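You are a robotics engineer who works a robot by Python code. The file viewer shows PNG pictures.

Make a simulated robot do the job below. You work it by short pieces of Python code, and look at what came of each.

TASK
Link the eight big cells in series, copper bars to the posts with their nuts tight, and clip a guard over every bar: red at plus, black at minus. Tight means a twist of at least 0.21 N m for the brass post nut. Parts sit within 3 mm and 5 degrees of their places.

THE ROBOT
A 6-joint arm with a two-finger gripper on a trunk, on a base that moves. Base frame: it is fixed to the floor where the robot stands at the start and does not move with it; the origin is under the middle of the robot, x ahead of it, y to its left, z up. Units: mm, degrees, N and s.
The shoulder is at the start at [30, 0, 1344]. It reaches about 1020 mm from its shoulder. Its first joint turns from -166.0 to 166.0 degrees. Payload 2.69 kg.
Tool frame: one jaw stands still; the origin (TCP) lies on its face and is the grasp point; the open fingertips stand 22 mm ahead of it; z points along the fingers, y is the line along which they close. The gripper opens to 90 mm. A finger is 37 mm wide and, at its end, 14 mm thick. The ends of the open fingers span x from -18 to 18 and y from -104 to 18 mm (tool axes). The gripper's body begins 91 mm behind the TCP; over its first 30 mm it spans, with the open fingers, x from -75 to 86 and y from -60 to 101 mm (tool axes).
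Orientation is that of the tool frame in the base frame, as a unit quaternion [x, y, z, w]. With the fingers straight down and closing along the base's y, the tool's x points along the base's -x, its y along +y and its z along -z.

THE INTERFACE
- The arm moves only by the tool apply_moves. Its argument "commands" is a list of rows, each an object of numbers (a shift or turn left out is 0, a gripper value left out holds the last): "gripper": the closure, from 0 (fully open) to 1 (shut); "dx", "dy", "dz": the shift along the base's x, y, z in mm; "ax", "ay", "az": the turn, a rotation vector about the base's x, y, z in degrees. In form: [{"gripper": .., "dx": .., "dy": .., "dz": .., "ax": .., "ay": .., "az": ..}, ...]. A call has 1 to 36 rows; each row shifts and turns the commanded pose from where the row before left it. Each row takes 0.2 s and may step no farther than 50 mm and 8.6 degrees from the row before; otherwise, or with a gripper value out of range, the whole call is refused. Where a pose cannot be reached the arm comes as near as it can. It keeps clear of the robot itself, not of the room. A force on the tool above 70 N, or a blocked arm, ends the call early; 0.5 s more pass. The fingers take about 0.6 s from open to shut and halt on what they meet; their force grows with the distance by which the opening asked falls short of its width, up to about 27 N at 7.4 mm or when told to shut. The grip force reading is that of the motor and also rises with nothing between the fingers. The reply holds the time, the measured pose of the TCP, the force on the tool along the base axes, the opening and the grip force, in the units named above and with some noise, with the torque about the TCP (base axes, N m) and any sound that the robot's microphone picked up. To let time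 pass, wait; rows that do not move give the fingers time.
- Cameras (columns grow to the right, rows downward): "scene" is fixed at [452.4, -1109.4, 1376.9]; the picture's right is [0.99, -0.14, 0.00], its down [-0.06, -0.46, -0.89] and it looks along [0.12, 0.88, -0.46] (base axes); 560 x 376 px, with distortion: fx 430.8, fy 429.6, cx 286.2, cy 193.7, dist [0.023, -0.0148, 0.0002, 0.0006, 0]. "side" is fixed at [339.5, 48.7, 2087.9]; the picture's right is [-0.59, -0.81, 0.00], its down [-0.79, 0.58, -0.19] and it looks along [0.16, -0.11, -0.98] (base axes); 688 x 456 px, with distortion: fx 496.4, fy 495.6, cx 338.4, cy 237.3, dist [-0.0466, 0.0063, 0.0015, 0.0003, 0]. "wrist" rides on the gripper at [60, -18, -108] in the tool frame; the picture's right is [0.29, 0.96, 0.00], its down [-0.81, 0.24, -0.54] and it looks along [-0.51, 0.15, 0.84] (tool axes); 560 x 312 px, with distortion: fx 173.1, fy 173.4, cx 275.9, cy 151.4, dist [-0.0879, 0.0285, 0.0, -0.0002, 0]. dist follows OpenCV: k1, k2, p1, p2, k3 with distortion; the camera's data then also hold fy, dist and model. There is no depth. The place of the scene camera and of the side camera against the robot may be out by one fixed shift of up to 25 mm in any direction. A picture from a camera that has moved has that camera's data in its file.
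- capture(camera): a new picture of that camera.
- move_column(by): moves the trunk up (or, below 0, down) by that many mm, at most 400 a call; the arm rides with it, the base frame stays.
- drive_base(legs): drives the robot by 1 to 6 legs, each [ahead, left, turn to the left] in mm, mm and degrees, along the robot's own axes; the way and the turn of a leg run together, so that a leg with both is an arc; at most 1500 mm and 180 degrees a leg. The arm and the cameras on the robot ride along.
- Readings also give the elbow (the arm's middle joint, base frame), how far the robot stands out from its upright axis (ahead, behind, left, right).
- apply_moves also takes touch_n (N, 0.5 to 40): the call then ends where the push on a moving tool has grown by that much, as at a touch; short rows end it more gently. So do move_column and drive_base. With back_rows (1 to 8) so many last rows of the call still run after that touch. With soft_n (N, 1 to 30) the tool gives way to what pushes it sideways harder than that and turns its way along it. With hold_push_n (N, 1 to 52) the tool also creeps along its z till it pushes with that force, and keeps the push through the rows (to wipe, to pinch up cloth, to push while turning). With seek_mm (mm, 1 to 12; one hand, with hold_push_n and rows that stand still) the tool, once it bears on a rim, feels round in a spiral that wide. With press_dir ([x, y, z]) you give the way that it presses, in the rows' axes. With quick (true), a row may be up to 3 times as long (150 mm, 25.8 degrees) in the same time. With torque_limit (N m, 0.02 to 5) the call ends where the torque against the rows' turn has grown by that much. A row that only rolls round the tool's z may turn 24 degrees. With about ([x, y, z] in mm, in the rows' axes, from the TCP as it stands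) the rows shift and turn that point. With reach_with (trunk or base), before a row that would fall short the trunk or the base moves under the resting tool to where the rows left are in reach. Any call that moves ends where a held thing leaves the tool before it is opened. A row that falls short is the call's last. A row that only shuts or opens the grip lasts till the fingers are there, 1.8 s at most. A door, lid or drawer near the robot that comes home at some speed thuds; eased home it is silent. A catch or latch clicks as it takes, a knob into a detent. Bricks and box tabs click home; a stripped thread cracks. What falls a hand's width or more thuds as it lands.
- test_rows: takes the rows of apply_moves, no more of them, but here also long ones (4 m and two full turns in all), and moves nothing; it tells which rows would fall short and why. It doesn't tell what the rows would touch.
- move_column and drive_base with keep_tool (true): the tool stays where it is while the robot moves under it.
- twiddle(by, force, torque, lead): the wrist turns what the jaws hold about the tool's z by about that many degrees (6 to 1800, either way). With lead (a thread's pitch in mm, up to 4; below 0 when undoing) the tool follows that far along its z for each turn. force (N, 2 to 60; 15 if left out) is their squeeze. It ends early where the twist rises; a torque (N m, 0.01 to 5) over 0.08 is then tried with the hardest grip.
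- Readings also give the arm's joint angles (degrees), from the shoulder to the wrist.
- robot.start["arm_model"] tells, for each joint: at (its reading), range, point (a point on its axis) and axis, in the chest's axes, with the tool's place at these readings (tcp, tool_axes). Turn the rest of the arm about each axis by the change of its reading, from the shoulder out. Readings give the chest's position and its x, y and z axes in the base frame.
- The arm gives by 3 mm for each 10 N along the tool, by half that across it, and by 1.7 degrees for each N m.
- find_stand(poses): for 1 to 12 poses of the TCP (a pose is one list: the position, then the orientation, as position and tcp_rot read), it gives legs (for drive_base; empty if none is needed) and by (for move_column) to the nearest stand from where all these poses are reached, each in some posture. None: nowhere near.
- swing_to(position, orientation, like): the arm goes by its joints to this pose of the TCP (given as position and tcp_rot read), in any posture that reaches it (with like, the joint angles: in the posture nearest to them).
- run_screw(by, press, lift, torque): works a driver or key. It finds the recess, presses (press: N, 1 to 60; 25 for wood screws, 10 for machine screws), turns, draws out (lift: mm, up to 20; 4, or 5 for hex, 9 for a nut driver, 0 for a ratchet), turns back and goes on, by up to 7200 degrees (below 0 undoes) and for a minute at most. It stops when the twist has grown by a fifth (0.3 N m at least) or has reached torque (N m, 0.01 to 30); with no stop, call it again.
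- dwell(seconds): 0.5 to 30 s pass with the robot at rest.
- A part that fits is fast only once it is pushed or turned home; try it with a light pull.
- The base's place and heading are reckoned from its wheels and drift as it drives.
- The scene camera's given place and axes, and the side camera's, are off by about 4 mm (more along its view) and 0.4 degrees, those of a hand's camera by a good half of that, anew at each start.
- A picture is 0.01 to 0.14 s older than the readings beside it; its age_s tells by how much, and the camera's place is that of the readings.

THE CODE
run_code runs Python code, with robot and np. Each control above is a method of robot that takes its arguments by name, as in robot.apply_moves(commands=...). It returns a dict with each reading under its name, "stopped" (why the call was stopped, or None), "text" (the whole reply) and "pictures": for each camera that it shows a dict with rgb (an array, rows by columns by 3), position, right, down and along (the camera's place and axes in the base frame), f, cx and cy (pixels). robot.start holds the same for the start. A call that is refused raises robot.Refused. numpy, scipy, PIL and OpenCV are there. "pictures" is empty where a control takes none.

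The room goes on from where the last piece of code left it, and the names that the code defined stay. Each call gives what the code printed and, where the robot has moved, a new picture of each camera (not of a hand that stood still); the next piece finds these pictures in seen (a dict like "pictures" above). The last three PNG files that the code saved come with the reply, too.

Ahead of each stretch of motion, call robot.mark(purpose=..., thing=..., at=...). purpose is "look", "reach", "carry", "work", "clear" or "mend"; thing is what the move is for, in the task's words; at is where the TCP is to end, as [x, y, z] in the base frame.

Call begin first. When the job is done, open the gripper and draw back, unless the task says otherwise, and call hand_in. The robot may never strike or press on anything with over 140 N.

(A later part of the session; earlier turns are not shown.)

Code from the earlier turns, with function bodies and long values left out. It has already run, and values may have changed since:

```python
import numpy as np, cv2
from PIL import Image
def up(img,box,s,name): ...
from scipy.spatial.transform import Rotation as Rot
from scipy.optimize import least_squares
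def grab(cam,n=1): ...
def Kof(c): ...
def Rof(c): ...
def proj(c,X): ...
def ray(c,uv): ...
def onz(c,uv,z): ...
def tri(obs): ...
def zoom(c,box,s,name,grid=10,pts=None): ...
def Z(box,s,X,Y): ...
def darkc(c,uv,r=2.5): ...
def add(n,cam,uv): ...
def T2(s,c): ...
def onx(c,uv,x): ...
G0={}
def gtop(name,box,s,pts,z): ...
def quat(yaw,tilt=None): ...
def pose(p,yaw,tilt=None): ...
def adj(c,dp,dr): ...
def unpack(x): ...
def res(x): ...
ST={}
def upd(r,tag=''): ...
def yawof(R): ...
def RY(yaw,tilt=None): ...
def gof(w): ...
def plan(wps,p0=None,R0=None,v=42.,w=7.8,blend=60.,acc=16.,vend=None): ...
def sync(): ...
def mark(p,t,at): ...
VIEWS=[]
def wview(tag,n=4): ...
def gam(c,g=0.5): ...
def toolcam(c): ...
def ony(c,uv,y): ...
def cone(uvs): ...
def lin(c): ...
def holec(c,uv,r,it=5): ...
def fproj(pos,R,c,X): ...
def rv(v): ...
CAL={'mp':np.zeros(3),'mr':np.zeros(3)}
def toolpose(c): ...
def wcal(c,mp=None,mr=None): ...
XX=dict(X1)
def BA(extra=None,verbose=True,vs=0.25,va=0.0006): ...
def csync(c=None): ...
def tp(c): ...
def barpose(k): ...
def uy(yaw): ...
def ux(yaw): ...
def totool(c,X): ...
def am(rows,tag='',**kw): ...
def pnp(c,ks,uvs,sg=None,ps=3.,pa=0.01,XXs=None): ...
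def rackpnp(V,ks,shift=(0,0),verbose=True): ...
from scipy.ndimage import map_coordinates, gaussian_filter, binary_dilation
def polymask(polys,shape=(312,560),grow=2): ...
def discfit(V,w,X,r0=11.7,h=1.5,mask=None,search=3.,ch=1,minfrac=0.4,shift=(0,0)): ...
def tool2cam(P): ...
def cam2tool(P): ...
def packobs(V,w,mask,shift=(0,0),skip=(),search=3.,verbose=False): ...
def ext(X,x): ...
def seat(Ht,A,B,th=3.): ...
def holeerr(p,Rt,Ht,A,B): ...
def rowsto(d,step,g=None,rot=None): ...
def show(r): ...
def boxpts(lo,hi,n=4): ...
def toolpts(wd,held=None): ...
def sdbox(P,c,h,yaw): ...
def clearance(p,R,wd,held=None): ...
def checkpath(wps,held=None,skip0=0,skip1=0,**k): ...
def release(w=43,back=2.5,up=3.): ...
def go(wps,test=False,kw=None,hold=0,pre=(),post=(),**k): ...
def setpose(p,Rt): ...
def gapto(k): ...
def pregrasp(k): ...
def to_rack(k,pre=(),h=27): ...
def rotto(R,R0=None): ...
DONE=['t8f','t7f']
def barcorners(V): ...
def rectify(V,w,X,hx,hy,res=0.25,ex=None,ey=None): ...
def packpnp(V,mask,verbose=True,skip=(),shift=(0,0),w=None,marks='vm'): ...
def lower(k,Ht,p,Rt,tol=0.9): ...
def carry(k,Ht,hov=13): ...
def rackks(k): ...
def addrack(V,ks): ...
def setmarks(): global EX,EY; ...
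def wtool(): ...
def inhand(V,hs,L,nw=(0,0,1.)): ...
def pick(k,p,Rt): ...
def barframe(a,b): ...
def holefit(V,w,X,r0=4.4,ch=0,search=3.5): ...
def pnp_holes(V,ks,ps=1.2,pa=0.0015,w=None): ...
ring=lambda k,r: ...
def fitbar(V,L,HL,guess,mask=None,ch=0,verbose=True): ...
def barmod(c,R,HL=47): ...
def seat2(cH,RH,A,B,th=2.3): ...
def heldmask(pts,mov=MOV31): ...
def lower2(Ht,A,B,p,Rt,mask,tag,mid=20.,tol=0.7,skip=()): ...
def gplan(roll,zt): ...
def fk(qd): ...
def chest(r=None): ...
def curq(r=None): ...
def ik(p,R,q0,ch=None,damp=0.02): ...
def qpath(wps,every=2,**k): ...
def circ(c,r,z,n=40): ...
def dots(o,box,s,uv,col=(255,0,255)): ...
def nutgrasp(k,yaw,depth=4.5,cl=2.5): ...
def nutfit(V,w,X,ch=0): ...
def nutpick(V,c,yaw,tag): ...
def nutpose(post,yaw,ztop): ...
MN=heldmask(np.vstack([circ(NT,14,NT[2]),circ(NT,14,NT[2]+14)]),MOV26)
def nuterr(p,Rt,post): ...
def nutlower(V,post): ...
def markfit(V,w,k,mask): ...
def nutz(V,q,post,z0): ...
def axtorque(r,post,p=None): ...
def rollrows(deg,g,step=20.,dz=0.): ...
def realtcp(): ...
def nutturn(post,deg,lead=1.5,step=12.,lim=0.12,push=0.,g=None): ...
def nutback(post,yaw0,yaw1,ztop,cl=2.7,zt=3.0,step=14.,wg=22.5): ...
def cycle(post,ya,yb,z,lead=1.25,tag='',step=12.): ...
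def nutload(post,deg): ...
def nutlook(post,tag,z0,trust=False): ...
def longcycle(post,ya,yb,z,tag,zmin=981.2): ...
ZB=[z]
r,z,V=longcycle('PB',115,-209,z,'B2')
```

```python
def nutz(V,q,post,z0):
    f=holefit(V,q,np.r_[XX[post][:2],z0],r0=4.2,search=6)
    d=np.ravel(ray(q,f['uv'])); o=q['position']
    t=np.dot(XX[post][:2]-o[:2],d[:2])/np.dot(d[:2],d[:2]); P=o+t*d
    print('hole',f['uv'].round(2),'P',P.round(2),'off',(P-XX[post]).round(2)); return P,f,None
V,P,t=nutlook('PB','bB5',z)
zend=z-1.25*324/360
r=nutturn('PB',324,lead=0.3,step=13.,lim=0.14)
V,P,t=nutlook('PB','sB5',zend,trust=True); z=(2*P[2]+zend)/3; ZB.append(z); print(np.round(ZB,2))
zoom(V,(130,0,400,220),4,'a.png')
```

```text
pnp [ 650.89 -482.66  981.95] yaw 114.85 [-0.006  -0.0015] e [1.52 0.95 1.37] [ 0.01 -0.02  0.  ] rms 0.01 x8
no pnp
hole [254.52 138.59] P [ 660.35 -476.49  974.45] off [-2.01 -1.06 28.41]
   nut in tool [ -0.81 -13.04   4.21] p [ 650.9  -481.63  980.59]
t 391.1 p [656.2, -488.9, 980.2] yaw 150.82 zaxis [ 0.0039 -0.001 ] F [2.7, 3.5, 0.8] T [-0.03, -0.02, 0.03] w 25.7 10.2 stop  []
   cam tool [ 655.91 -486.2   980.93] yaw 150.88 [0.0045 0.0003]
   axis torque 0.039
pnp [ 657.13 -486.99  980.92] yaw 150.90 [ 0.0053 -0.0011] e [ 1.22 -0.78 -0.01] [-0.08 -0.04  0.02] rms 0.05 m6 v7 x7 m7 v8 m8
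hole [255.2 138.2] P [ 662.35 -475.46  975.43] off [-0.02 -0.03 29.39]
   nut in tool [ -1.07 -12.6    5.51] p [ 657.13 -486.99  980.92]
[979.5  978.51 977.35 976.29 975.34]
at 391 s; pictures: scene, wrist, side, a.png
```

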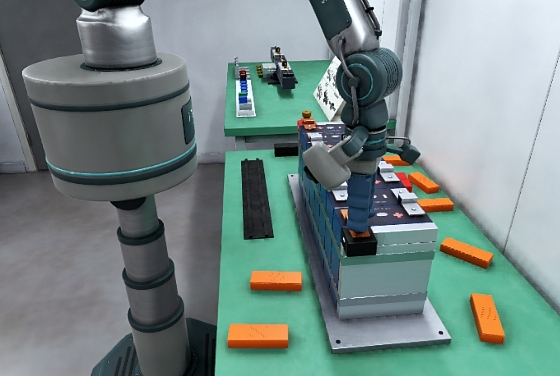

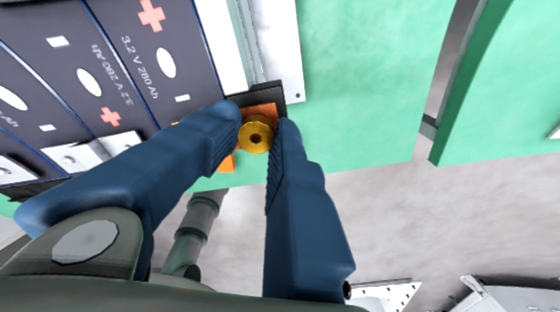

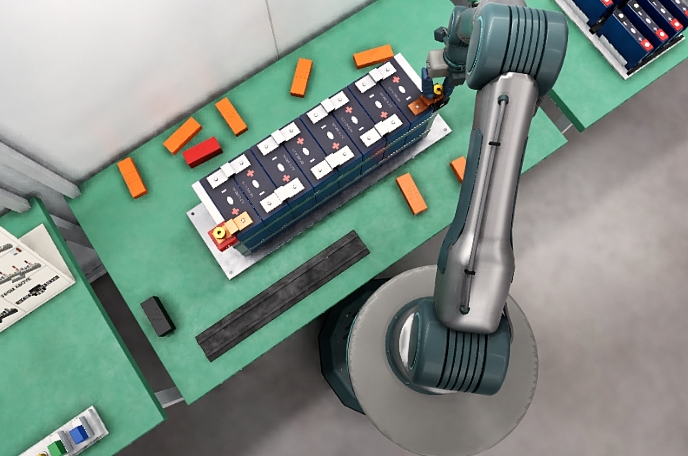

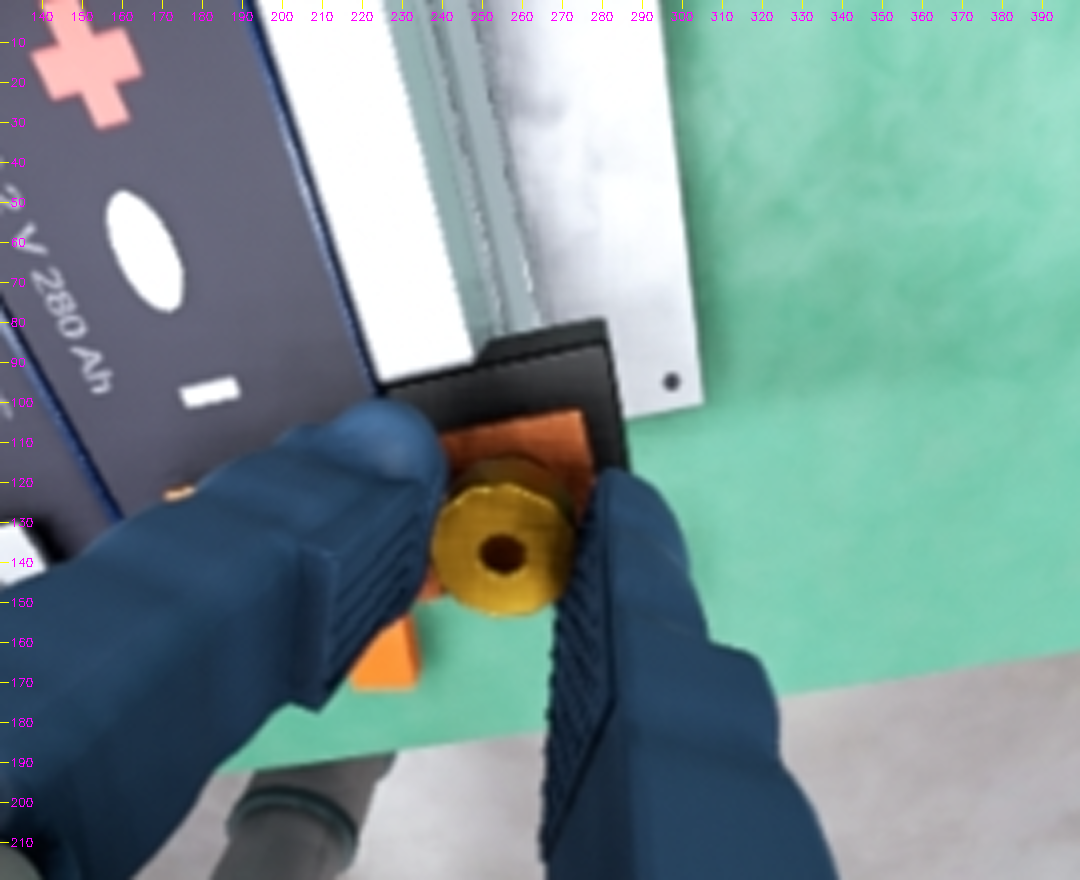

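```python
rows,ab=nutback('PB',-209,115,z,zt=980.7-z,step=15.); r=am(rows,about=ab,quick=True); assert not r['stopped']
V,P,t=nutlook('PB','bB6',z)
zend=z-1.25*324/360
r=nutturn('PB',yawof(ST['cR'])+209,lead=0.,step=9.5,lim=0.12)
V,P,t=nutlook('PB','sB6',zend,trust=True); print(r['text'])
zoom(V,(130,0,400,220),4,'a.png')
```

```text
t 397.9 p [651.3, -482.5, 982.0] yaw 114.75 zaxis [-0.0066 -0.0029] F [0.1, 1.1, 1.1] T [-0.04, 0.04, 0.02] w 26.0 13.4 stop  ['mean force: [0.22, 1.41, 0.33]']
   cam tool [ 649.67 -481.64  982.57] yaw 114.82 [-0.0065 -0.0022]
pnp [ 650.72 -482.76  982.2 ] yaw 114.81 [-0.0065 -0.0023] e [ 1.05 -1.12 -0.37] [-0.01 -0.   -0.02] rms 0.01 x8
no pnp
hole [254.67 138.01] P [ 661.39 -475.94  978.39] off [-0.98 -0.52 32.36]
   nut in tool [ -1.93 -12.98   7.14] p [ 651.44 -482.61  982.57]
t 400.7 p [658.1, -464.5, 981.7] yaw 18.30 zaxis [-0.0046  0.0033] F [2.1, -1.3, -0.4] T [0.05, -0.03, -0.04] w 25.4 9.9 stop stopped in row 12: the torque grew by the amount asked; the commanded pose is now the measured one []
   cam tool [ 656.32 -465.56  981.15] yaw 18.43 [-0.0029  0.0028]
   axis torque -0.061
pnp [ 656.17 -463.7   981.04] yaw 18.39 [-0.003   0.0035] e [-0.16  1.86 -0.12] [ 0.04  0.01 -0.04] rms 0.06 v4 v5 x8
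hole [255.03 139.02] P [ 662.17 -474.91  974.77] off [-0.2   0.51 28.73]
   nut in tool [ -2.17 -12.56   6.22] p [ 656.17 -463.7   981.04]
t: 400.7
position: [658.1, -464.5, 981.7]
tcp_rot: [-0.159, 0.987, 0.002, -0.002]
wrist_force: [2.1, -1.3, -0.4]
wrist_torque: [0.05, -0.03, -0.04]
grip_width: 25.4
gripper_force: 9.9
joint angles: [42.6, 58.5, 0.0, 90.4, 0.1, 31.1, -61.1]
elbow: [486.9, -306.2, 1522.1]
joints allow a turn about the tool's z of: [230.0, -110.0]
trunk travel left (down, up): [-413.0, 127.0]
robot x, y, heading: [188.3, -57.8, -0.0]
stands out: [534.0, 270.0, 270.0, 469.0]
chest position: [192.4, -63.1, 1343.0]
chest axes: [[1.0, -0.0011, -0.0033], [0.0011, 1.0, 0.0026], [0.0033, -0.0026, 1.0]]
stopped in row 12: the torque grew by the amount asked; the commanded pose is now the measured one
at 401 s; pictures: scene, wrist, side, a.png
```

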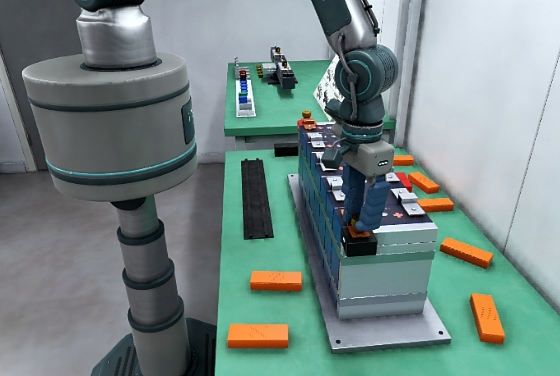

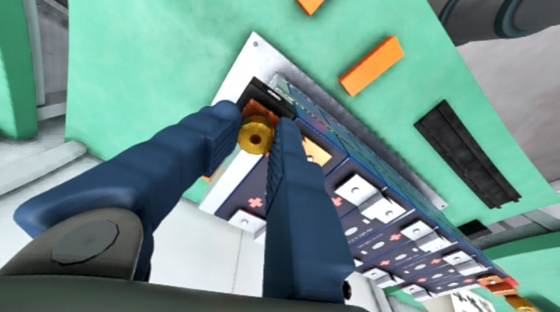

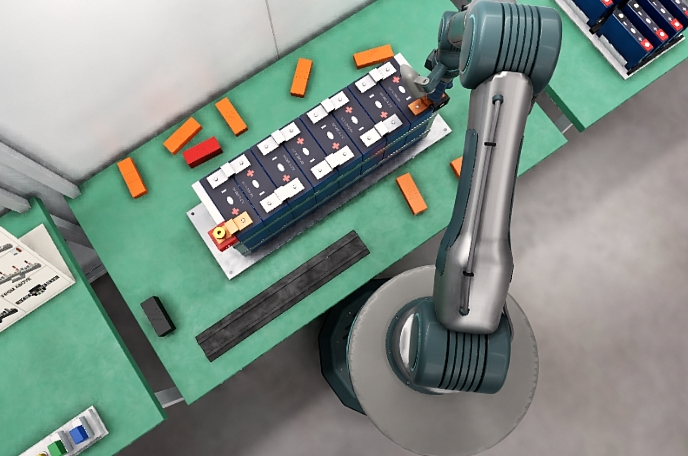

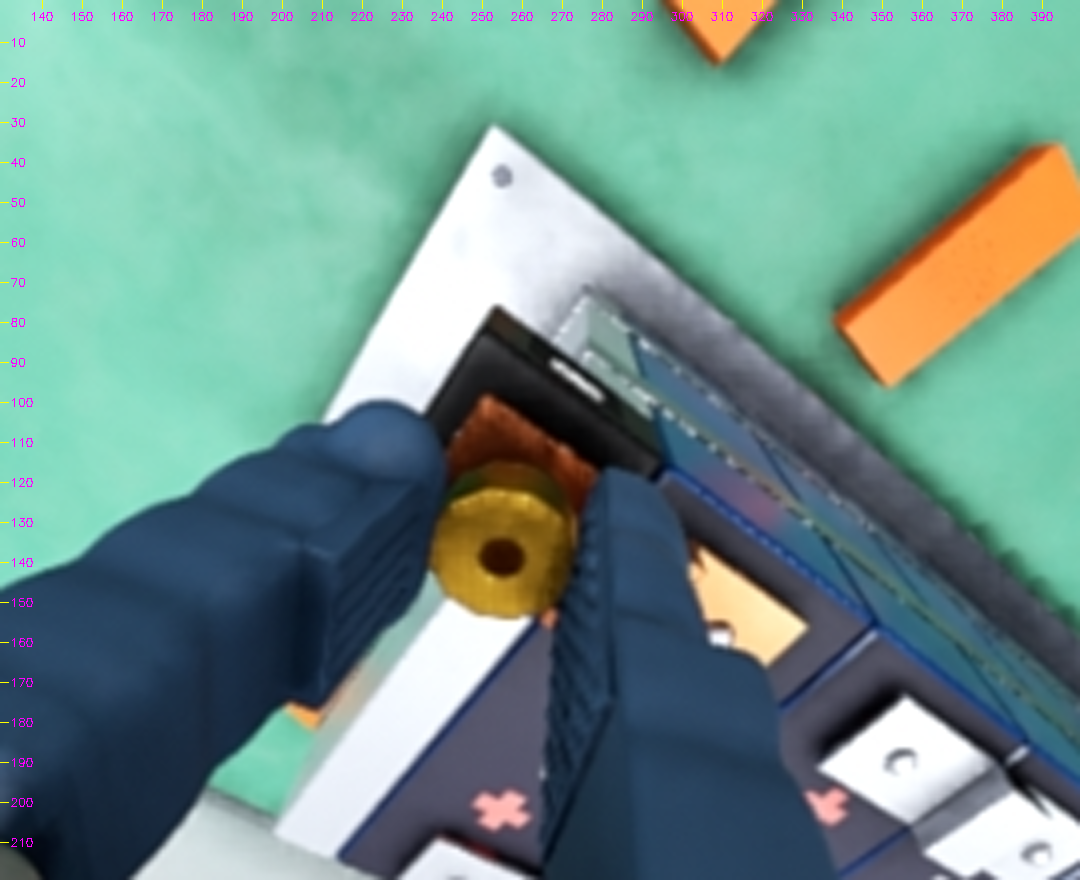

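```python
r=am([dict(gripper=gof(16))]*3); T0=axtorque(r,'PB'); print(T0)
T0=float(np.clip(T0,-0.05,0.05))
V,P,t=nutlook('PB','tB0',974.9)
r=nutturn('PB',45,lead=0.,step=1.5,lim=0.30-T0); print(r['text'])
if r['stopped']:
    V,P,t=nutlook('PB','tB1',974.9)
    r=nutload('PB',1.1)
zoom(V,(150,20,350,200),5,'a.png')
```

```text
t 401.7 p [658.1, -464.7, 981.7] yaw 18.42 zaxis [-0.0033  0.0076] F [0.2, -1.9, -0.2] T [0.08, 0.0, 0.0] w 25.1 25.6 stop  ['mean force: [-0.02, -1.51, -0.31]']
   cam tool [ 655.57 -464.93  981.78] yaw 18.40 [-0.0053  0.007 ]
0.005418043461300718
pnp [ 656.12 -463.88  981.13] yaw 18.36 [-0.0054  0.0072] e [ 0.55  1.04 -0.65] [ 0.01  0.   -0.04] rms 0.06 v4 v5 x8
hole [255.28 139.14] P [ 662.13 -474.85  974.7 ] off [-0.23  0.58 28.66]
   nut in tool [ -2.16 -12.36   6.12] p [ 656.46 -464.42  981.13]
t 405.6 p [659.1, -464.7, 982.3] yaw 8.02 zaxis [-0.0044  0.0057] F [-0.6, 0.1, 0.7] T [0.05, 0.04, -0.02] w 25.1 25.8 stop stopped in row 8: the torque grew by the amount asked; the commanded pose is now the measured one []
   cam tool [ 657.95 -464.17  981.14] yaw 8.03 [-0.0042  0.0068]
   axis torque -0.012
t: 405.6
position: [659.1, -464.7, 982.3]
tcp_rot: [-0.07, 0.998, 0.003, -0.002]
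wrist_force: [-0.6, 0.1, 0.7]
wrist_torque: [0.05, 0.04, -0.02]
grip_width: 25.1
gripper_force: 25.8
joint angles: [42.5, 58.7, 0.0, 89.8, 0.3, 31.7, -50.8]
elbow: [489.0, -307.2, 1520.2]
joints allow a turn about the tool's z of: [220.0, -120.0]
trunk travel left (down, up): [-413.0, 127.0]
robot x, y, heading: [188.3, -57.8, -0.0]
stands out: [554.0, 270.0, 270.0, 468.0]
chest position: [192.0, -62.9, 1343.0]
chest axes: [[1.0, -0.0011, -0.003], [0.0011, 1.0, 0.0025], [0.003, -0.0025, 1.0]]
stopped in row 8: the torque grew by the amount asked; the commanded pose is now the measured one
pnp [ 657.85 -463.72  981.7 ] yaw 8.00 [-0.0041  0.0066] e [-0.09  0.45  0.56] [-0.01 -0.   -0.03] rms 0.05 v1 v3 v4 v5 v6 x6 x7
hole [255.28 139.17] P [ 662.38 -475.46  974.26] off [ 0.01 -0.04 28.22]
   nut in tool [ -2.51 -12.33   6.71] p [ 658.2 -463.6  981.7]
t 406.7 p [659.2, -464.7, 982.3] yaw 7.34 zaxis [-0.0068  0.0116] F [-0.9, -1.3, -0.2] T [0.03, 0.12, 0.2] w 25.1 25.7 stop  ['mean force: [-1.05, -0.64, 0.44]']
   cam tool [ 657.37 -464.39  981.63] yaw 7.36 [-0.0067  0.008 ]
   axis torque 0.214
at 407 s; pictures: scene, wrist, side, a.png
```

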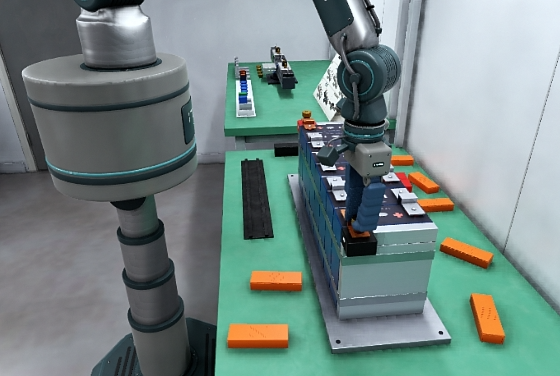

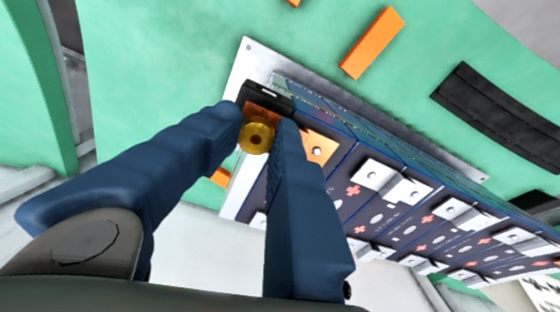

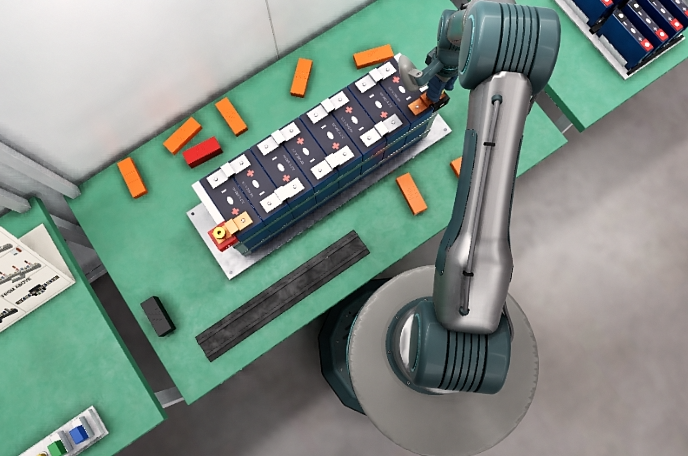

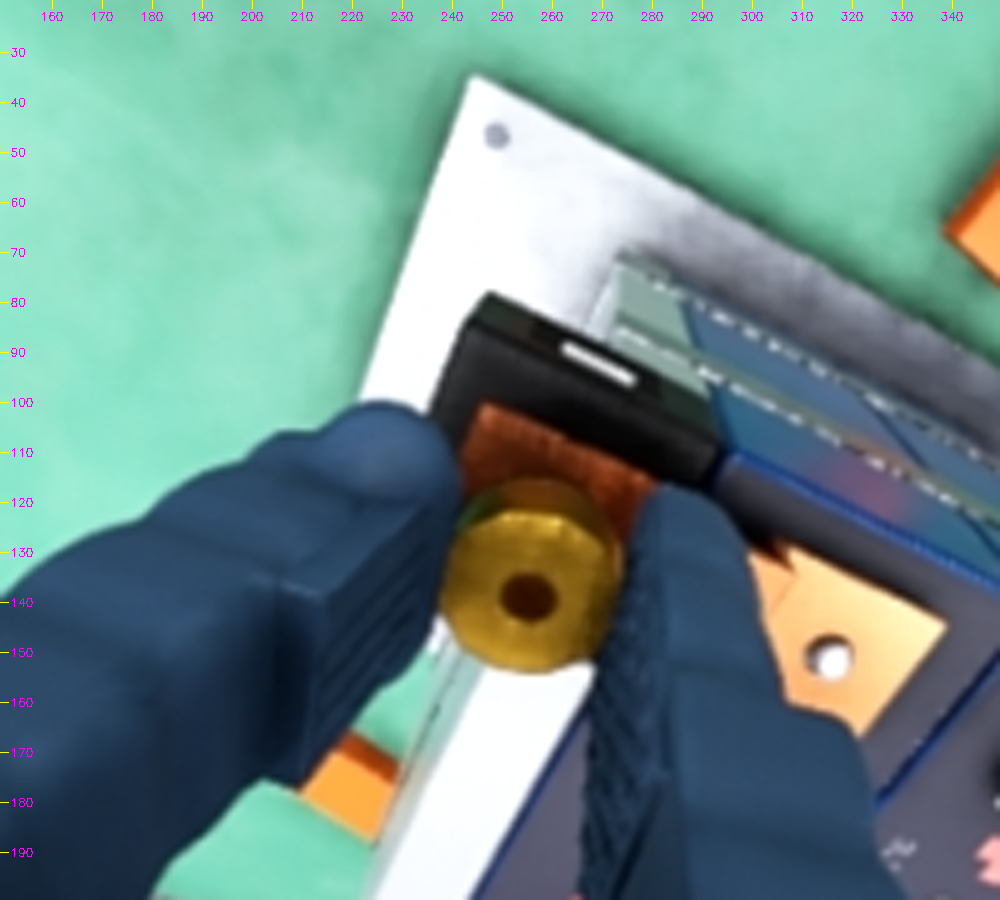

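```python
r=nutload('PB',1.0); print(r['text'][:260])
```

```text
t 407.6 p [659.4, -464.7, 982.3] yaw 6.42 zaxis [-0.0064  0.0077] F [-0.9, -1.3, 0.0] T [0.03, 0.02, 0.2] w 25.1 26.2 stop  ['mean force: [-0.99, -0.31, -0.14]']
   cam tool [ 658.28 -464.41  981.13] yaw 6.36 [-0.0042  0.007 ]
   axis torque 0.214
t: 407.6
position: [659.4, -464.7, 982.3]
tcp_rot: [-0.056, 0.998, 0.004, -0.003]
wrist_force: [-0.9, -1.3, 0.0]
mean force: [-0.99, -0.31, -0.14]
wrist_torque: [0.03, 0.02, 0.2]
grip_width: 25.1
gripper_force: 26.2
joint angles: [42.5, 58.8, 0.0, 89.7, 0.2, 3
at 408 s; pictures: scene, wrist, side
```

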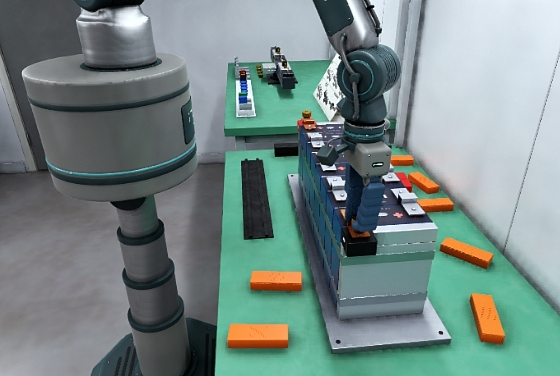

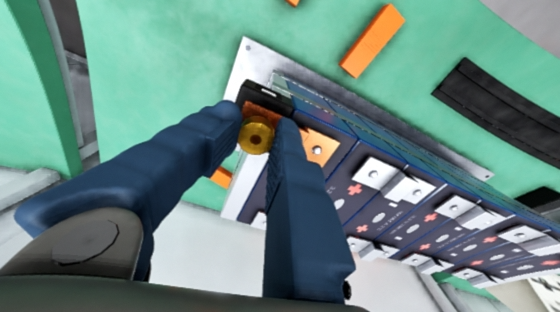

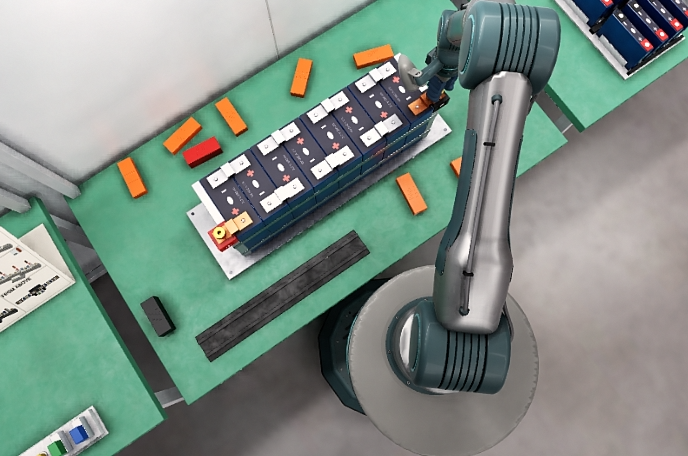

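```python
ST['cp']=np.array([658.3,-463.6,981.7])
ab=np.r_[XX['PB'][:2]-realtcp()[:2],0]
r=am(rollrows(-7,gof(16),0.9)+[dict(gripper=gof(16))]*3,about=[float(v) for v in ab],torque_limit=0.28); print('axis torque %.3f'%axtorque(r,'PB'),r['text'][:260],r['stopped'])
V,P,t=nutlook('PB','tB2',974.5)
A=VIEWS[-2]
Image.fromarray(np.hstack([zoom(gam(A,0.6),(220,100,290,170),10,None),zoom(gam(V,0.6),(220,100,290,170),10,None)])).save('a.png')
```

```text
t 410.9 p [661.5, -464.8, 981.3] yaw 0.58 zaxis [-0.01    0.0099] F [-0.5, -0.6, 0.3] T [0.08, 0.01, 0.15] w 25.5 27.0 stop stopped in row 8: the torque grew by the amount asked; the commanded pose is now the measured one []
   cam tool [ 659.07 -463.72  982.06] yaw 0.70 [-0.0102  0.0088]
axis torque 0.157 t: 410.9
position: [661.5, -464.8, 981.3]
tcp_rot: [-0.005, 1.0, 0.005, -0.005]
wrist_force: [-0.5, -0.6, 0.3]
wrist_torque: [0.08, 0.01, 0.15]
grip_width: 25.5
gripper_force: 27.0
joint angles: [42.3, 58.9, 0.0, 89.3, 0.0, 32.3, -43.0]
elbow: [490.8, -308.6,  stopped in row 8: the torque grew by the amount asked; the commanded pose is now the measured one
pnp [ 659.53 -462.61  981.4 ] yaw 0.61 [-0.0102  0.0089] e [ 0.46  1.12 -0.66] [ 0.    0.   -0.09] rms 0.09 v2 v3 v4 v5 v6 x6 x7
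hole [255.1  139.09] P [ 662.33 -474.98  974.06] off [-0.03  0.45 28.03]
   nut in tool [ -2.51 -12.48   6.76] p [ 659.8  -463.03  981.4 ]
at 411 s; pictures: scene, wrist, side, a.png
```

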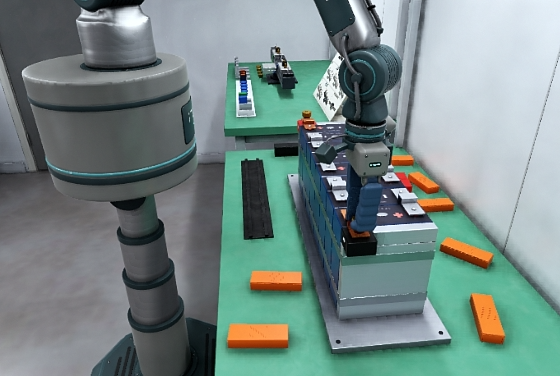

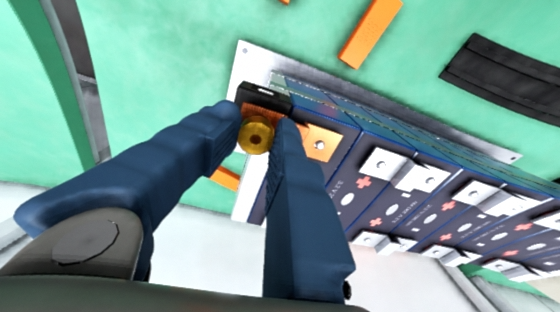

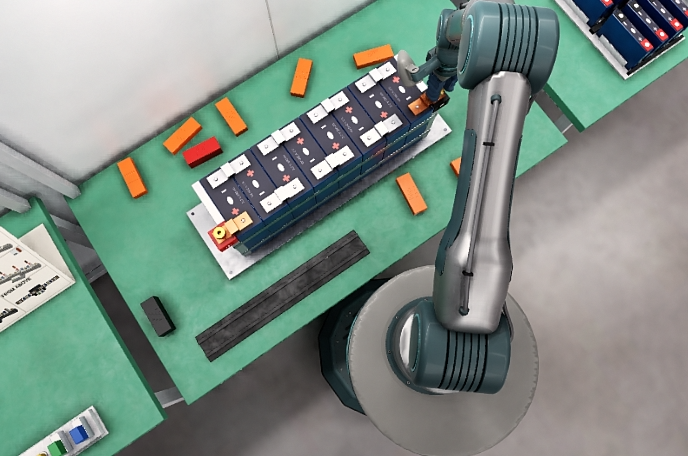

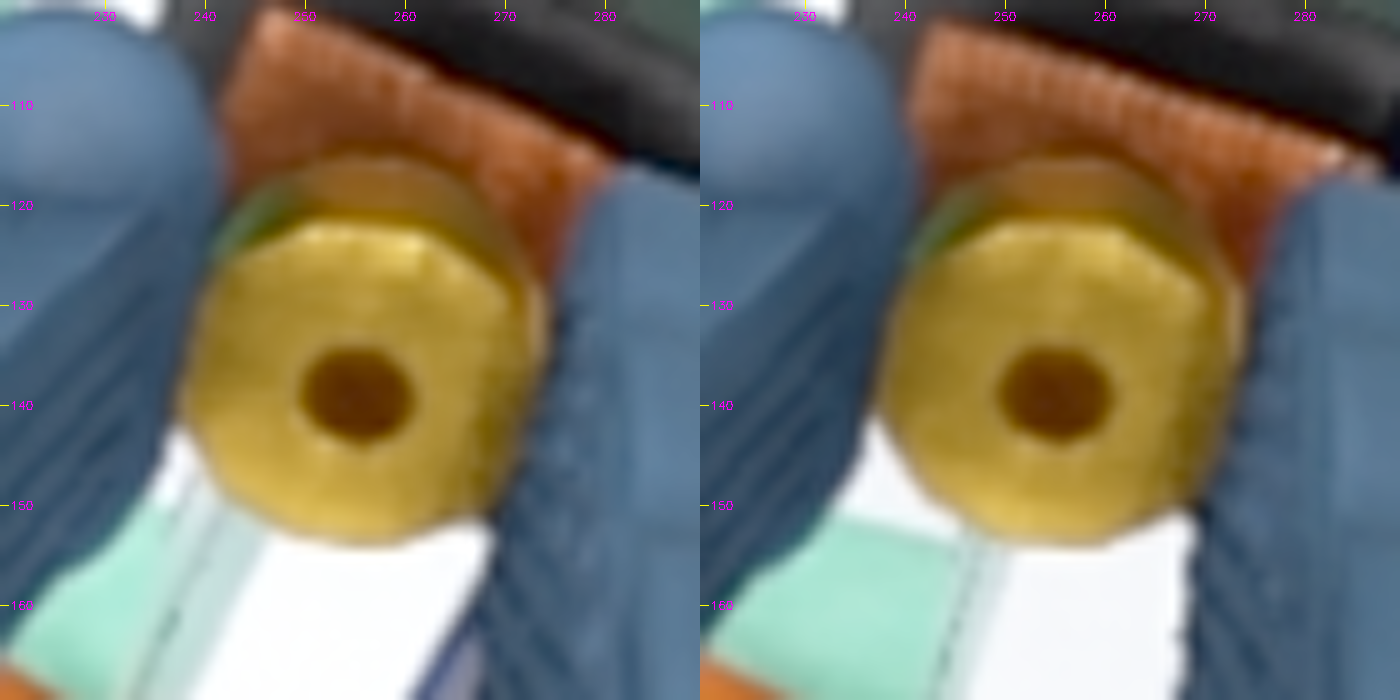

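```python
r=nutload('PB',0.7); print(r['text'][:200])
r=upd(robot.dwell(seconds=0.5)); print(axtorque(r,'PB'), yawof(ST['R']))
```

```text
t 411.8 p [661.5, -464.8, 981.3] yaw 0.58 zaxis [-0.01    0.0099] F [-1.4, -1.2, 1.2] T [0.04, -0.03, 0.31] w 25.5 26.6 stop  ['mean force: [-1.57, -1.16, 1.41]']
   cam tool [ 659.09 -463.72  982.12] yaw 0.65 [-0.0112  0.0093]
   axis torque 0.329
t: 411.8
position: [661.5, -464.8, 981.3]
tcp_rot: [-0.005, 1.0, 0.005, -0.005]
wrist_force: [-1.4, -1.2, 1.2]
mean force: [-1.57, -1.16, 1.41]
wrist_torque: [0.04, -0.03, 0.31]
grip_width: 25.5
gripp
0.2546236122290828 0.5758175932449805
at 412 s; pictures: scene, wrist, side
```

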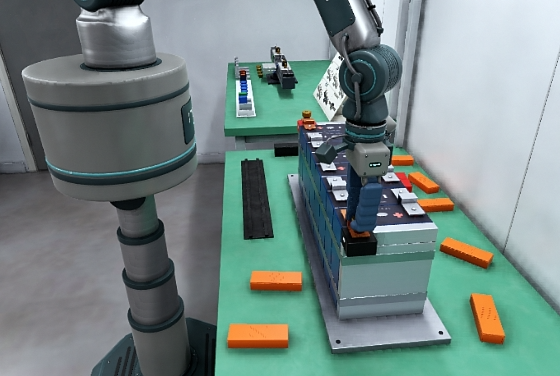

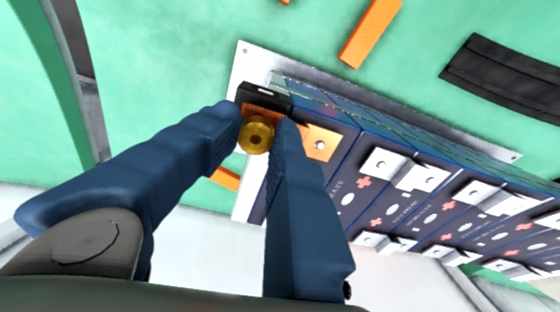

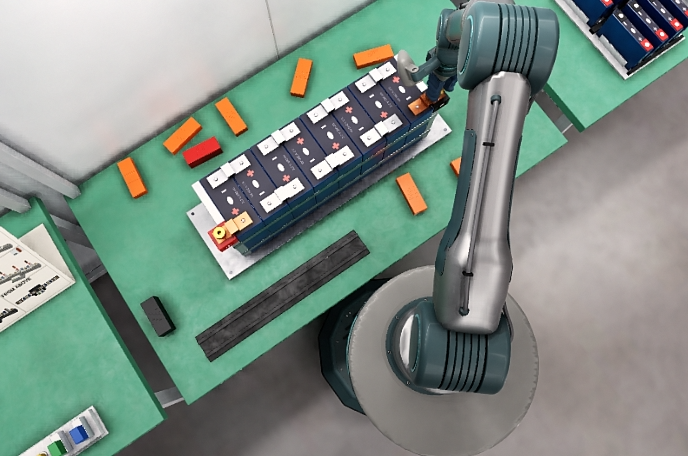

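```python
SS=grab('side',8); SC=grab('scene',8)
zoom(SS,(90,20,420,220),4.5,'a.png',grid=20)
zoom(SC,(370,140,530,360),5,'b.png',grid=20)
print(G0)
```

```text
{'o1': (array([1036.73130114,  261.51764692,  766.        ]), np.float64(-6.61349958828032)), 'o2': (array([1056.74161102,   78.06897634,  766.        ]), np.float64(-78.96266640964629)), 'red': (array([974.95522973,  59.48406324, 785.        ]), np.float64(83.09134444983067)), 'o3': (array([1022.45867078,  -66.61463322,  766.        ]), np.float64(-2.118522607392947)), 'o4': (array([1003.65769613, -302.29628128,  765.        ]), np.float64(-48.12863563469011)), 'o5': (array([ 935.85944128, -513.55210449,  764.        ]), np.float64(72.19812941564743)), 'o6': (array([ 533.07271314, -343.36429208,  763.5       ]), np.float64(-11.19642550319736)), 'o7': (array([ 480.74899458, -500.84387076,  762.5       ]), np.float64(-7.914196211380613)), 'black': (array([661.85631009, 405.75197452, 785.        ]), np.float64(-2.935910457169541))}
at 412 s; pictures: a.png, b.png
```

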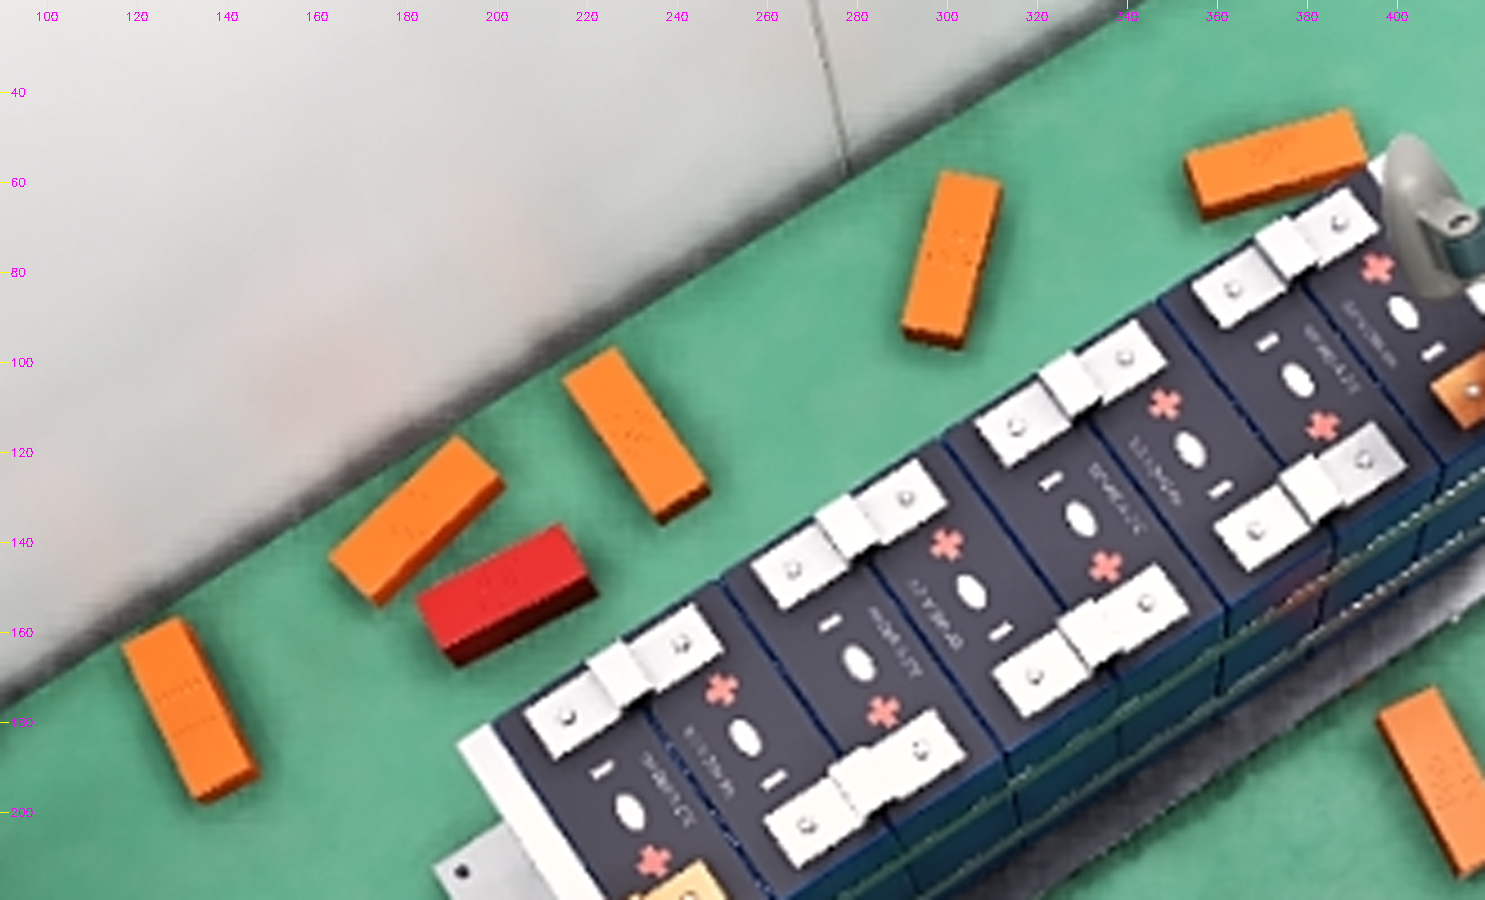

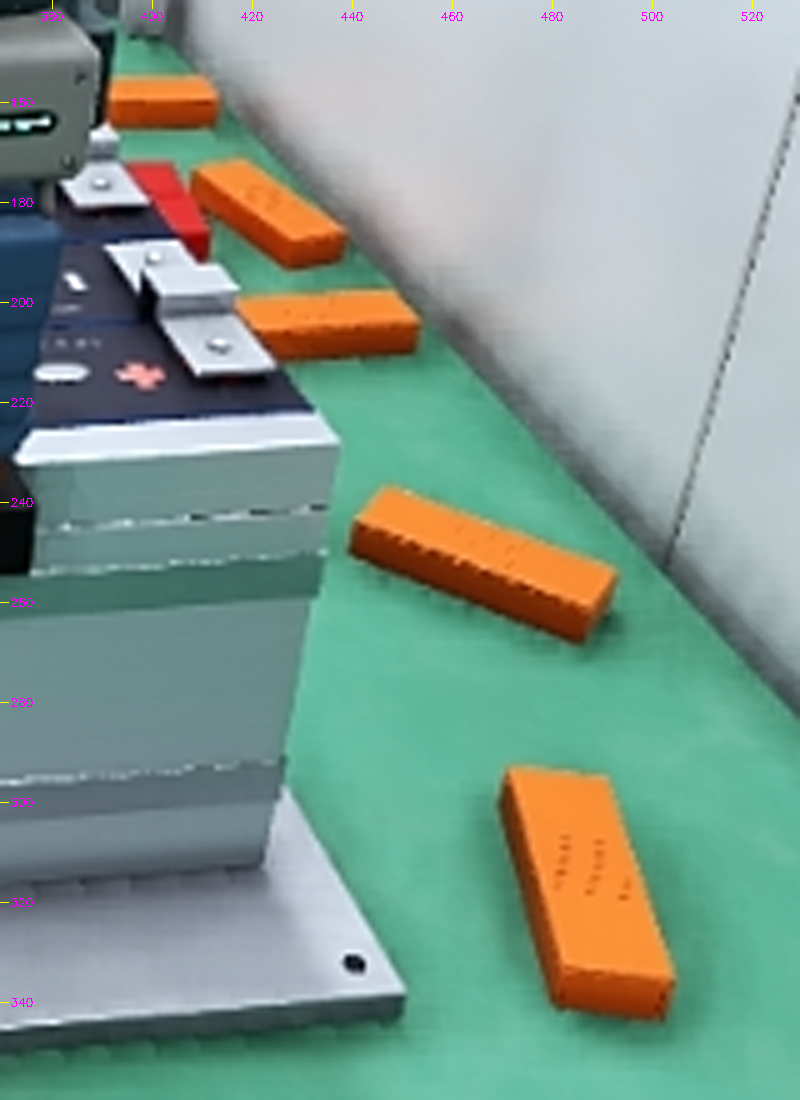

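```python
ws,wc=CAL['side'],CAL['scene']
def linefit_dark(img,p0,p1,n=12,hw=3):
    g=img.mean(2); out=[]
    for t in np.linspace(0,1,n):
        p=np.array(p0)*(1-t)+np.array(p1)*t; xs=np.arange(-hw,hw+.01,.1)
        v=np.mean([map_coordinates(g,[np.full(len(xs),p[1]+k),p[0]+xs+k*(p1[0]-p0[0])/(p1[1]-p0[1])],order=1) for k in(-1,0,1)],0); wv=np.clip(np.median(v)-v-2,0,None)
        out.append([p[0]+(wv*xs).sum()/wv.sum(),p[1]])
    return np.array(out)
A=linefit_dark(SS['rgbf'],(270,21),(277.5,55)); B=linefit_dark(SC['rgbf'],(529,162),(505,246))
da=ray(ws,A)[:,:2]; db=ray(wc,B)[:,:2]; da/=np.linalg.norm(da,axis=1,keepdims=True); db/=np.linalg.norm(db,axis=1,keepdims=True)
print(np.degrees(np.arctan2(da[:,1],da[:,0])).round(2)); print(np.degrees(np.arctan2(db[:,1],db[:,0])).round(2))
a,b=da.mean(0),db.mean(0); t=np.linalg.solve(np.c_[a,-b],wc['position'][:2]-ws['position'][:2]); print('seam',ws['position'][:2]+t[0]*a)
for uv in[(92,176),(156,137.3),(250,76),(340,22)]: print('bench edge side',onz(ws,uv,722.7)[0].round(1))
for uv in[(420,166.5),(470,219),(520,273)]: print('bench edge scene',onz(wc,uv,722.7)[0].round(1))

CORN=np.array([[sx,sy,sz] for sz in(0,-1) for sx,sy in((1,1),(-1,1),(-1,-1),(1,-1))],float)
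EDG=[(0,1),(1,2),(2,3),(3,0),(4,5),(5,6),(6,7),(7,4),(0,4),(1,5),(2,6),(3,7)]
EF={(0,1):('t','+y'),(1,2):('t','-x'),(2,3):('t','-y'),(3,0):('t','+x'),(4,5):('b','+y'),(5,6):('b','-x'),(6,7):('b','-y'),(7,4):('b','+x'),(0,4):('+x','+y'),(1,5):('-x','+y'),(2,6):('-x','-y'),(3,7):('+x','-y')}
FN={'t':(0,0,1),'b':(0,0,-1),'+x':(1,0,0),'-x':(-1,0,0),'+y':(0,1,0),'-y':(0,-1,0)}
def boxcorners(c,R,dim): return c+(CORN*[dim[0]/2,dim[1]/2,dim[2]])@R.T
def chan(V,col):
    g=V['rgbf']
    if col=='orange': return g[...,0]-g[...,2]*0.5-g[...,1]*0.5
    if col=='red': return g[...,0]-g[...,1]*0.7-g[...,2]*0.3
    if col=='black': return -g.mean(2)
    return g.mean(2)
def boxobs(V,w,c,R,dim,col,sr=2.5,mask=None,inner=True,thr=18,sp=2.5):
    """edge points: (unit-box coords, picture point, normal, weight)"""
    C=boxcorners(c,R,dim); Rc=Rof(w); o=(w['position']-c)@R; vis={}
    for k,n in FN.items():
        n=np.array(n,float); pt=n*[dim[0]/2,dim[1]/2,0]+([0,0,-dim[2]] if k=='b' else 0); vis[k]=(o-pt)@n
    G=chan(V,col); Lm=V['rgbf'].mean(2); cen=fproj(w['position'],Rc,w,C.mean(0))[0]; out=[]
    for (i,j) in EDG:
        fa,fb=EF[(i,j)]; nv=int(vis[fa]>0)+int(vis[fb]>0)
        if nv==0 or (nv==2 and not inner): continue
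        if ((C[[i,j]]-w['position'])@Rc[2]).min()<15: continue
        uv=fproj(w['position'],Rc,w,C[[i,j]]); L=np.linalg.norm(uv[1]-uv[0])
        if L<5: continue
        m=min(0.3,2.2/L); ts=np.linspace(m,1-m,int(np.clip(L/sp,2,40))); U=CORN[i]+(CORN[j]-CORN[i])*ts[:,None]
        X=c+(U*[dim[0]/2,dim[1]/2,dim[2]])@R.T; P=fproj(w['position'],Rc,w,X); T=fproj(w['position'],Rc,w,X+0.01*(C[j]-C[i]))-P
        N=np.c_[T[:,1],-T[:,0]]; N/=np.linalg.norm(N,axis=1,keepdims=True); N*=np.sign(((P-cen)*N).sum(1).mean())
        s_=sr
        if nv==2:
            f=fb if fa=='t' else None
            if f is None: continue
            wd=np.abs(((fproj(w['position'],Rc,w,X-R[:,2]*dim[2])-P)*N).sum(1)).mean()
            if wd<4.5: continue
            s_=min(sr,wd-3)
        ss=np.arange(-s_-.7,s_+.71,.1); Q=P[:,None]+ss[None,:,None]*N[:,None]
        v=map_coordinates(G if nv==1 else Lm,[Q[...,1],Q[...,0]],order=1,mode='nearest'); gr=v[:,:-14]-v[:,14:]; sm=ss[7:-7]
        if nv==2: gr=gr*np.sign(gr[np.arange(len(gr)),np.abs(gr).argmax(1)].sum())
        jx=gr.argmax(1); st=gr.max(1); wg=np.clip(gr-0.6*st[:,None],0,None)*(np.abs(sm[None]-sm[jx][:,None])<1.3); s=(wg*sm).sum(1)/(wg.sum(1)+1e-9); E=P+s[:,None]*N
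        H,W_=G.shape; ok=(st>(thr if nv==1 else 8))&(E[:,0]>1.5)&(E[:,0]<W_-2.5)&(E[:,1]>1.5)&(E[:,1]<H-2.5)&(jx>0)&(jx<len(sm)-1)
        if mask is not None: ok&=~mask[np.clip(E[:,1].round().astype(int),0,H-1),np.clip(E[:,0].round().astype(int),0,W_-1)]
        for k in np.where(ok)[0]: out.append((U[k],E[k],N[k],nv,(i,j)))
    return out
def boxfit(VW,c,R,dim,col,prior,sr=(4,2,1.5),inner=True,bias=0.,sg=0.3,thr=18):
    """prior: sigmas of dx,dy,dz (box axes), rx,ry,rz (deg), L,W,H, edge bias px"""
    prior=np.array(prior,float); x=np.zeros(10); c=np.array(c,float); dim=np.array(dim,float)
    def un(x): return c+R@x[:3],R@rv(np.radians(x[3:6])),dim+x[6:9]
    for s in sr:
        O=[(w,boxobs(V,w,*un(x),col,sr=s,mask=m,inner=inner,thr=thr)) for V,w,m in VW]; O=[(w,o) for w,o in O if len(o)]
        AR=[(w,np.array([a[0] for a in o]),np.array([a[1] for a in o]),np.array([a[2] for a in o]),np.array([a[3]==1 for a in o])) for w,o in O]
        def res(x):
            cc,RR,dd=un(x); return np.concatenate([((E-fproj(w['position'],Rof(w),w,cc+(U*[dd[0]/2,dd[1]/2,dd[2]])@RR.T))*N).sum(1)-(x[9]+bias)*S for w,U,E,N,S in AR])
        for it in range(3):
            wt=1/np.sqrt(1+(res(x)/(0.4*s))**2) if it else 1.
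            sol=least_squares(lambda x:np.r_[res(x)*wt/sg,x/prior],x); x=sol.x
    r=res(x); cc,RR,dd=un(x)
    return dict(c=cc,R=RR,dim=dd,x=x,rms=np.sqrt(np.mean(np.minimum(r**2,1))),n=len(r),E=[a[2] for a in AR],yaw=np.degrees(np.arctan2(RR[1,0],RR[0,0])),r=r,O=O,sd=np.sqrt(np.diag(np.linalg.inv(sol.jac.T@sol.jac))))
def Rz(a): return Rot.from_euler('z',a,degrees=True).as_matrix()
def gcol(k): return 'orange' if k[0]=='o' else k
GD={'orange':np.array([113.5,41,20.5]),'red':np.array([101,41,39.]),'black':np.array([101,41,39.])}
GG={}
for k,(c,a) in G0.items():
    d=GD[gcol(k)]; c=np.r_[c[:2]+[-4,14],722.7+d[2]]
    VW=[(SS,ws,None)]+([(SC,wc,None)] if k in('o4','o5','o6','o7','o2') else [])
    f=boxfit(VW,c,Rz(a),d,gcol(k),[10,10,.01,.01,.01,10,.5,.5,.01,.3],sr=(3,2,1.5)); GG[k]=f
    print(k,f['c'].round(1),'yaw %.1f'%f['yaw'],f['dim'].round(1),'b %.2f rms %.2f n %d'%(f['x'][9],f['rms'],f['n']))
zoom(SS,(90,20,420,220),4.5,'a.png',grid=20,pts=np.vstack([proj(ws,boxcorners(f['c'],f['R'],f['dim'])) for f in GG.values()]))
```

```text
[-23.88 -23.86 -23.87 -23.88 -23.88 -23.9  -23.9  -23.89 -23.87 -23.92 -23.95 -24.17]
[50.91 50.9  50.91 50.9  50.89 50.9  50.89 50.9  50.89 50.91 50.9  50.9 ]
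seam [1112.00380517 -280.09806633]
bench edge side [1118.6  371.6  722.7]
bench edge side [1107.3  158.4  722.7]
bench edge side [1104.6 -172.9  722.7]
bench edge side [1091.6 -498.   722.7]
bench edge scene [1114.1  236.4  722.7]
bench edge scene [1105.8 -127.5  722.7]
bench edge scene [1096.8 -370.8  722.7]
o1 [1039.2  278.1  743.2] yaw -7.8 [113.9  40.6  20.5] b -0.09 rms 0.09 n 38
o2 [1060.3   93.5  743.2] yaw -79.6 [113.4  40.1  20.5] b 0.05 rms 0.29 n 82
red [977.3  73.8 761.7] yaw 82.4 [101.9  40.9  39. ] b -0.21 rms 0.15 n 56
o3 [1024.6  -54.   743.2] yaw -2.2 [113.7  40.8  20.5] b -0.09 rms 0.07 n 38
o4 [1004.7 -288.4  743.2] yaw -48.5 [113.2  39.6  20.5] b 0.11 rms 0.29 n 105
o5 [ 933.8 -502.1  743.2] yaw 71.1 [113.9  39.7  20.5] b 0.11 rms 0.26 n 100
o6 [ 529.5 -329.3  743.2] yaw -10.7 [113.5  39.2  20.5] b 0.21 rms 0.44 n 111
o7 [ 476.  -486.3  743.2] yaw -8.5 [113.9  40.4  20.5] b 0.05 rms 0.19 n 100
black [661.7 424.8 761.7] yaw -3.2 [101.6  40.4  39. ] b 0.01 rms 0.15 n 45
at 412 s; pictures: a.png
```

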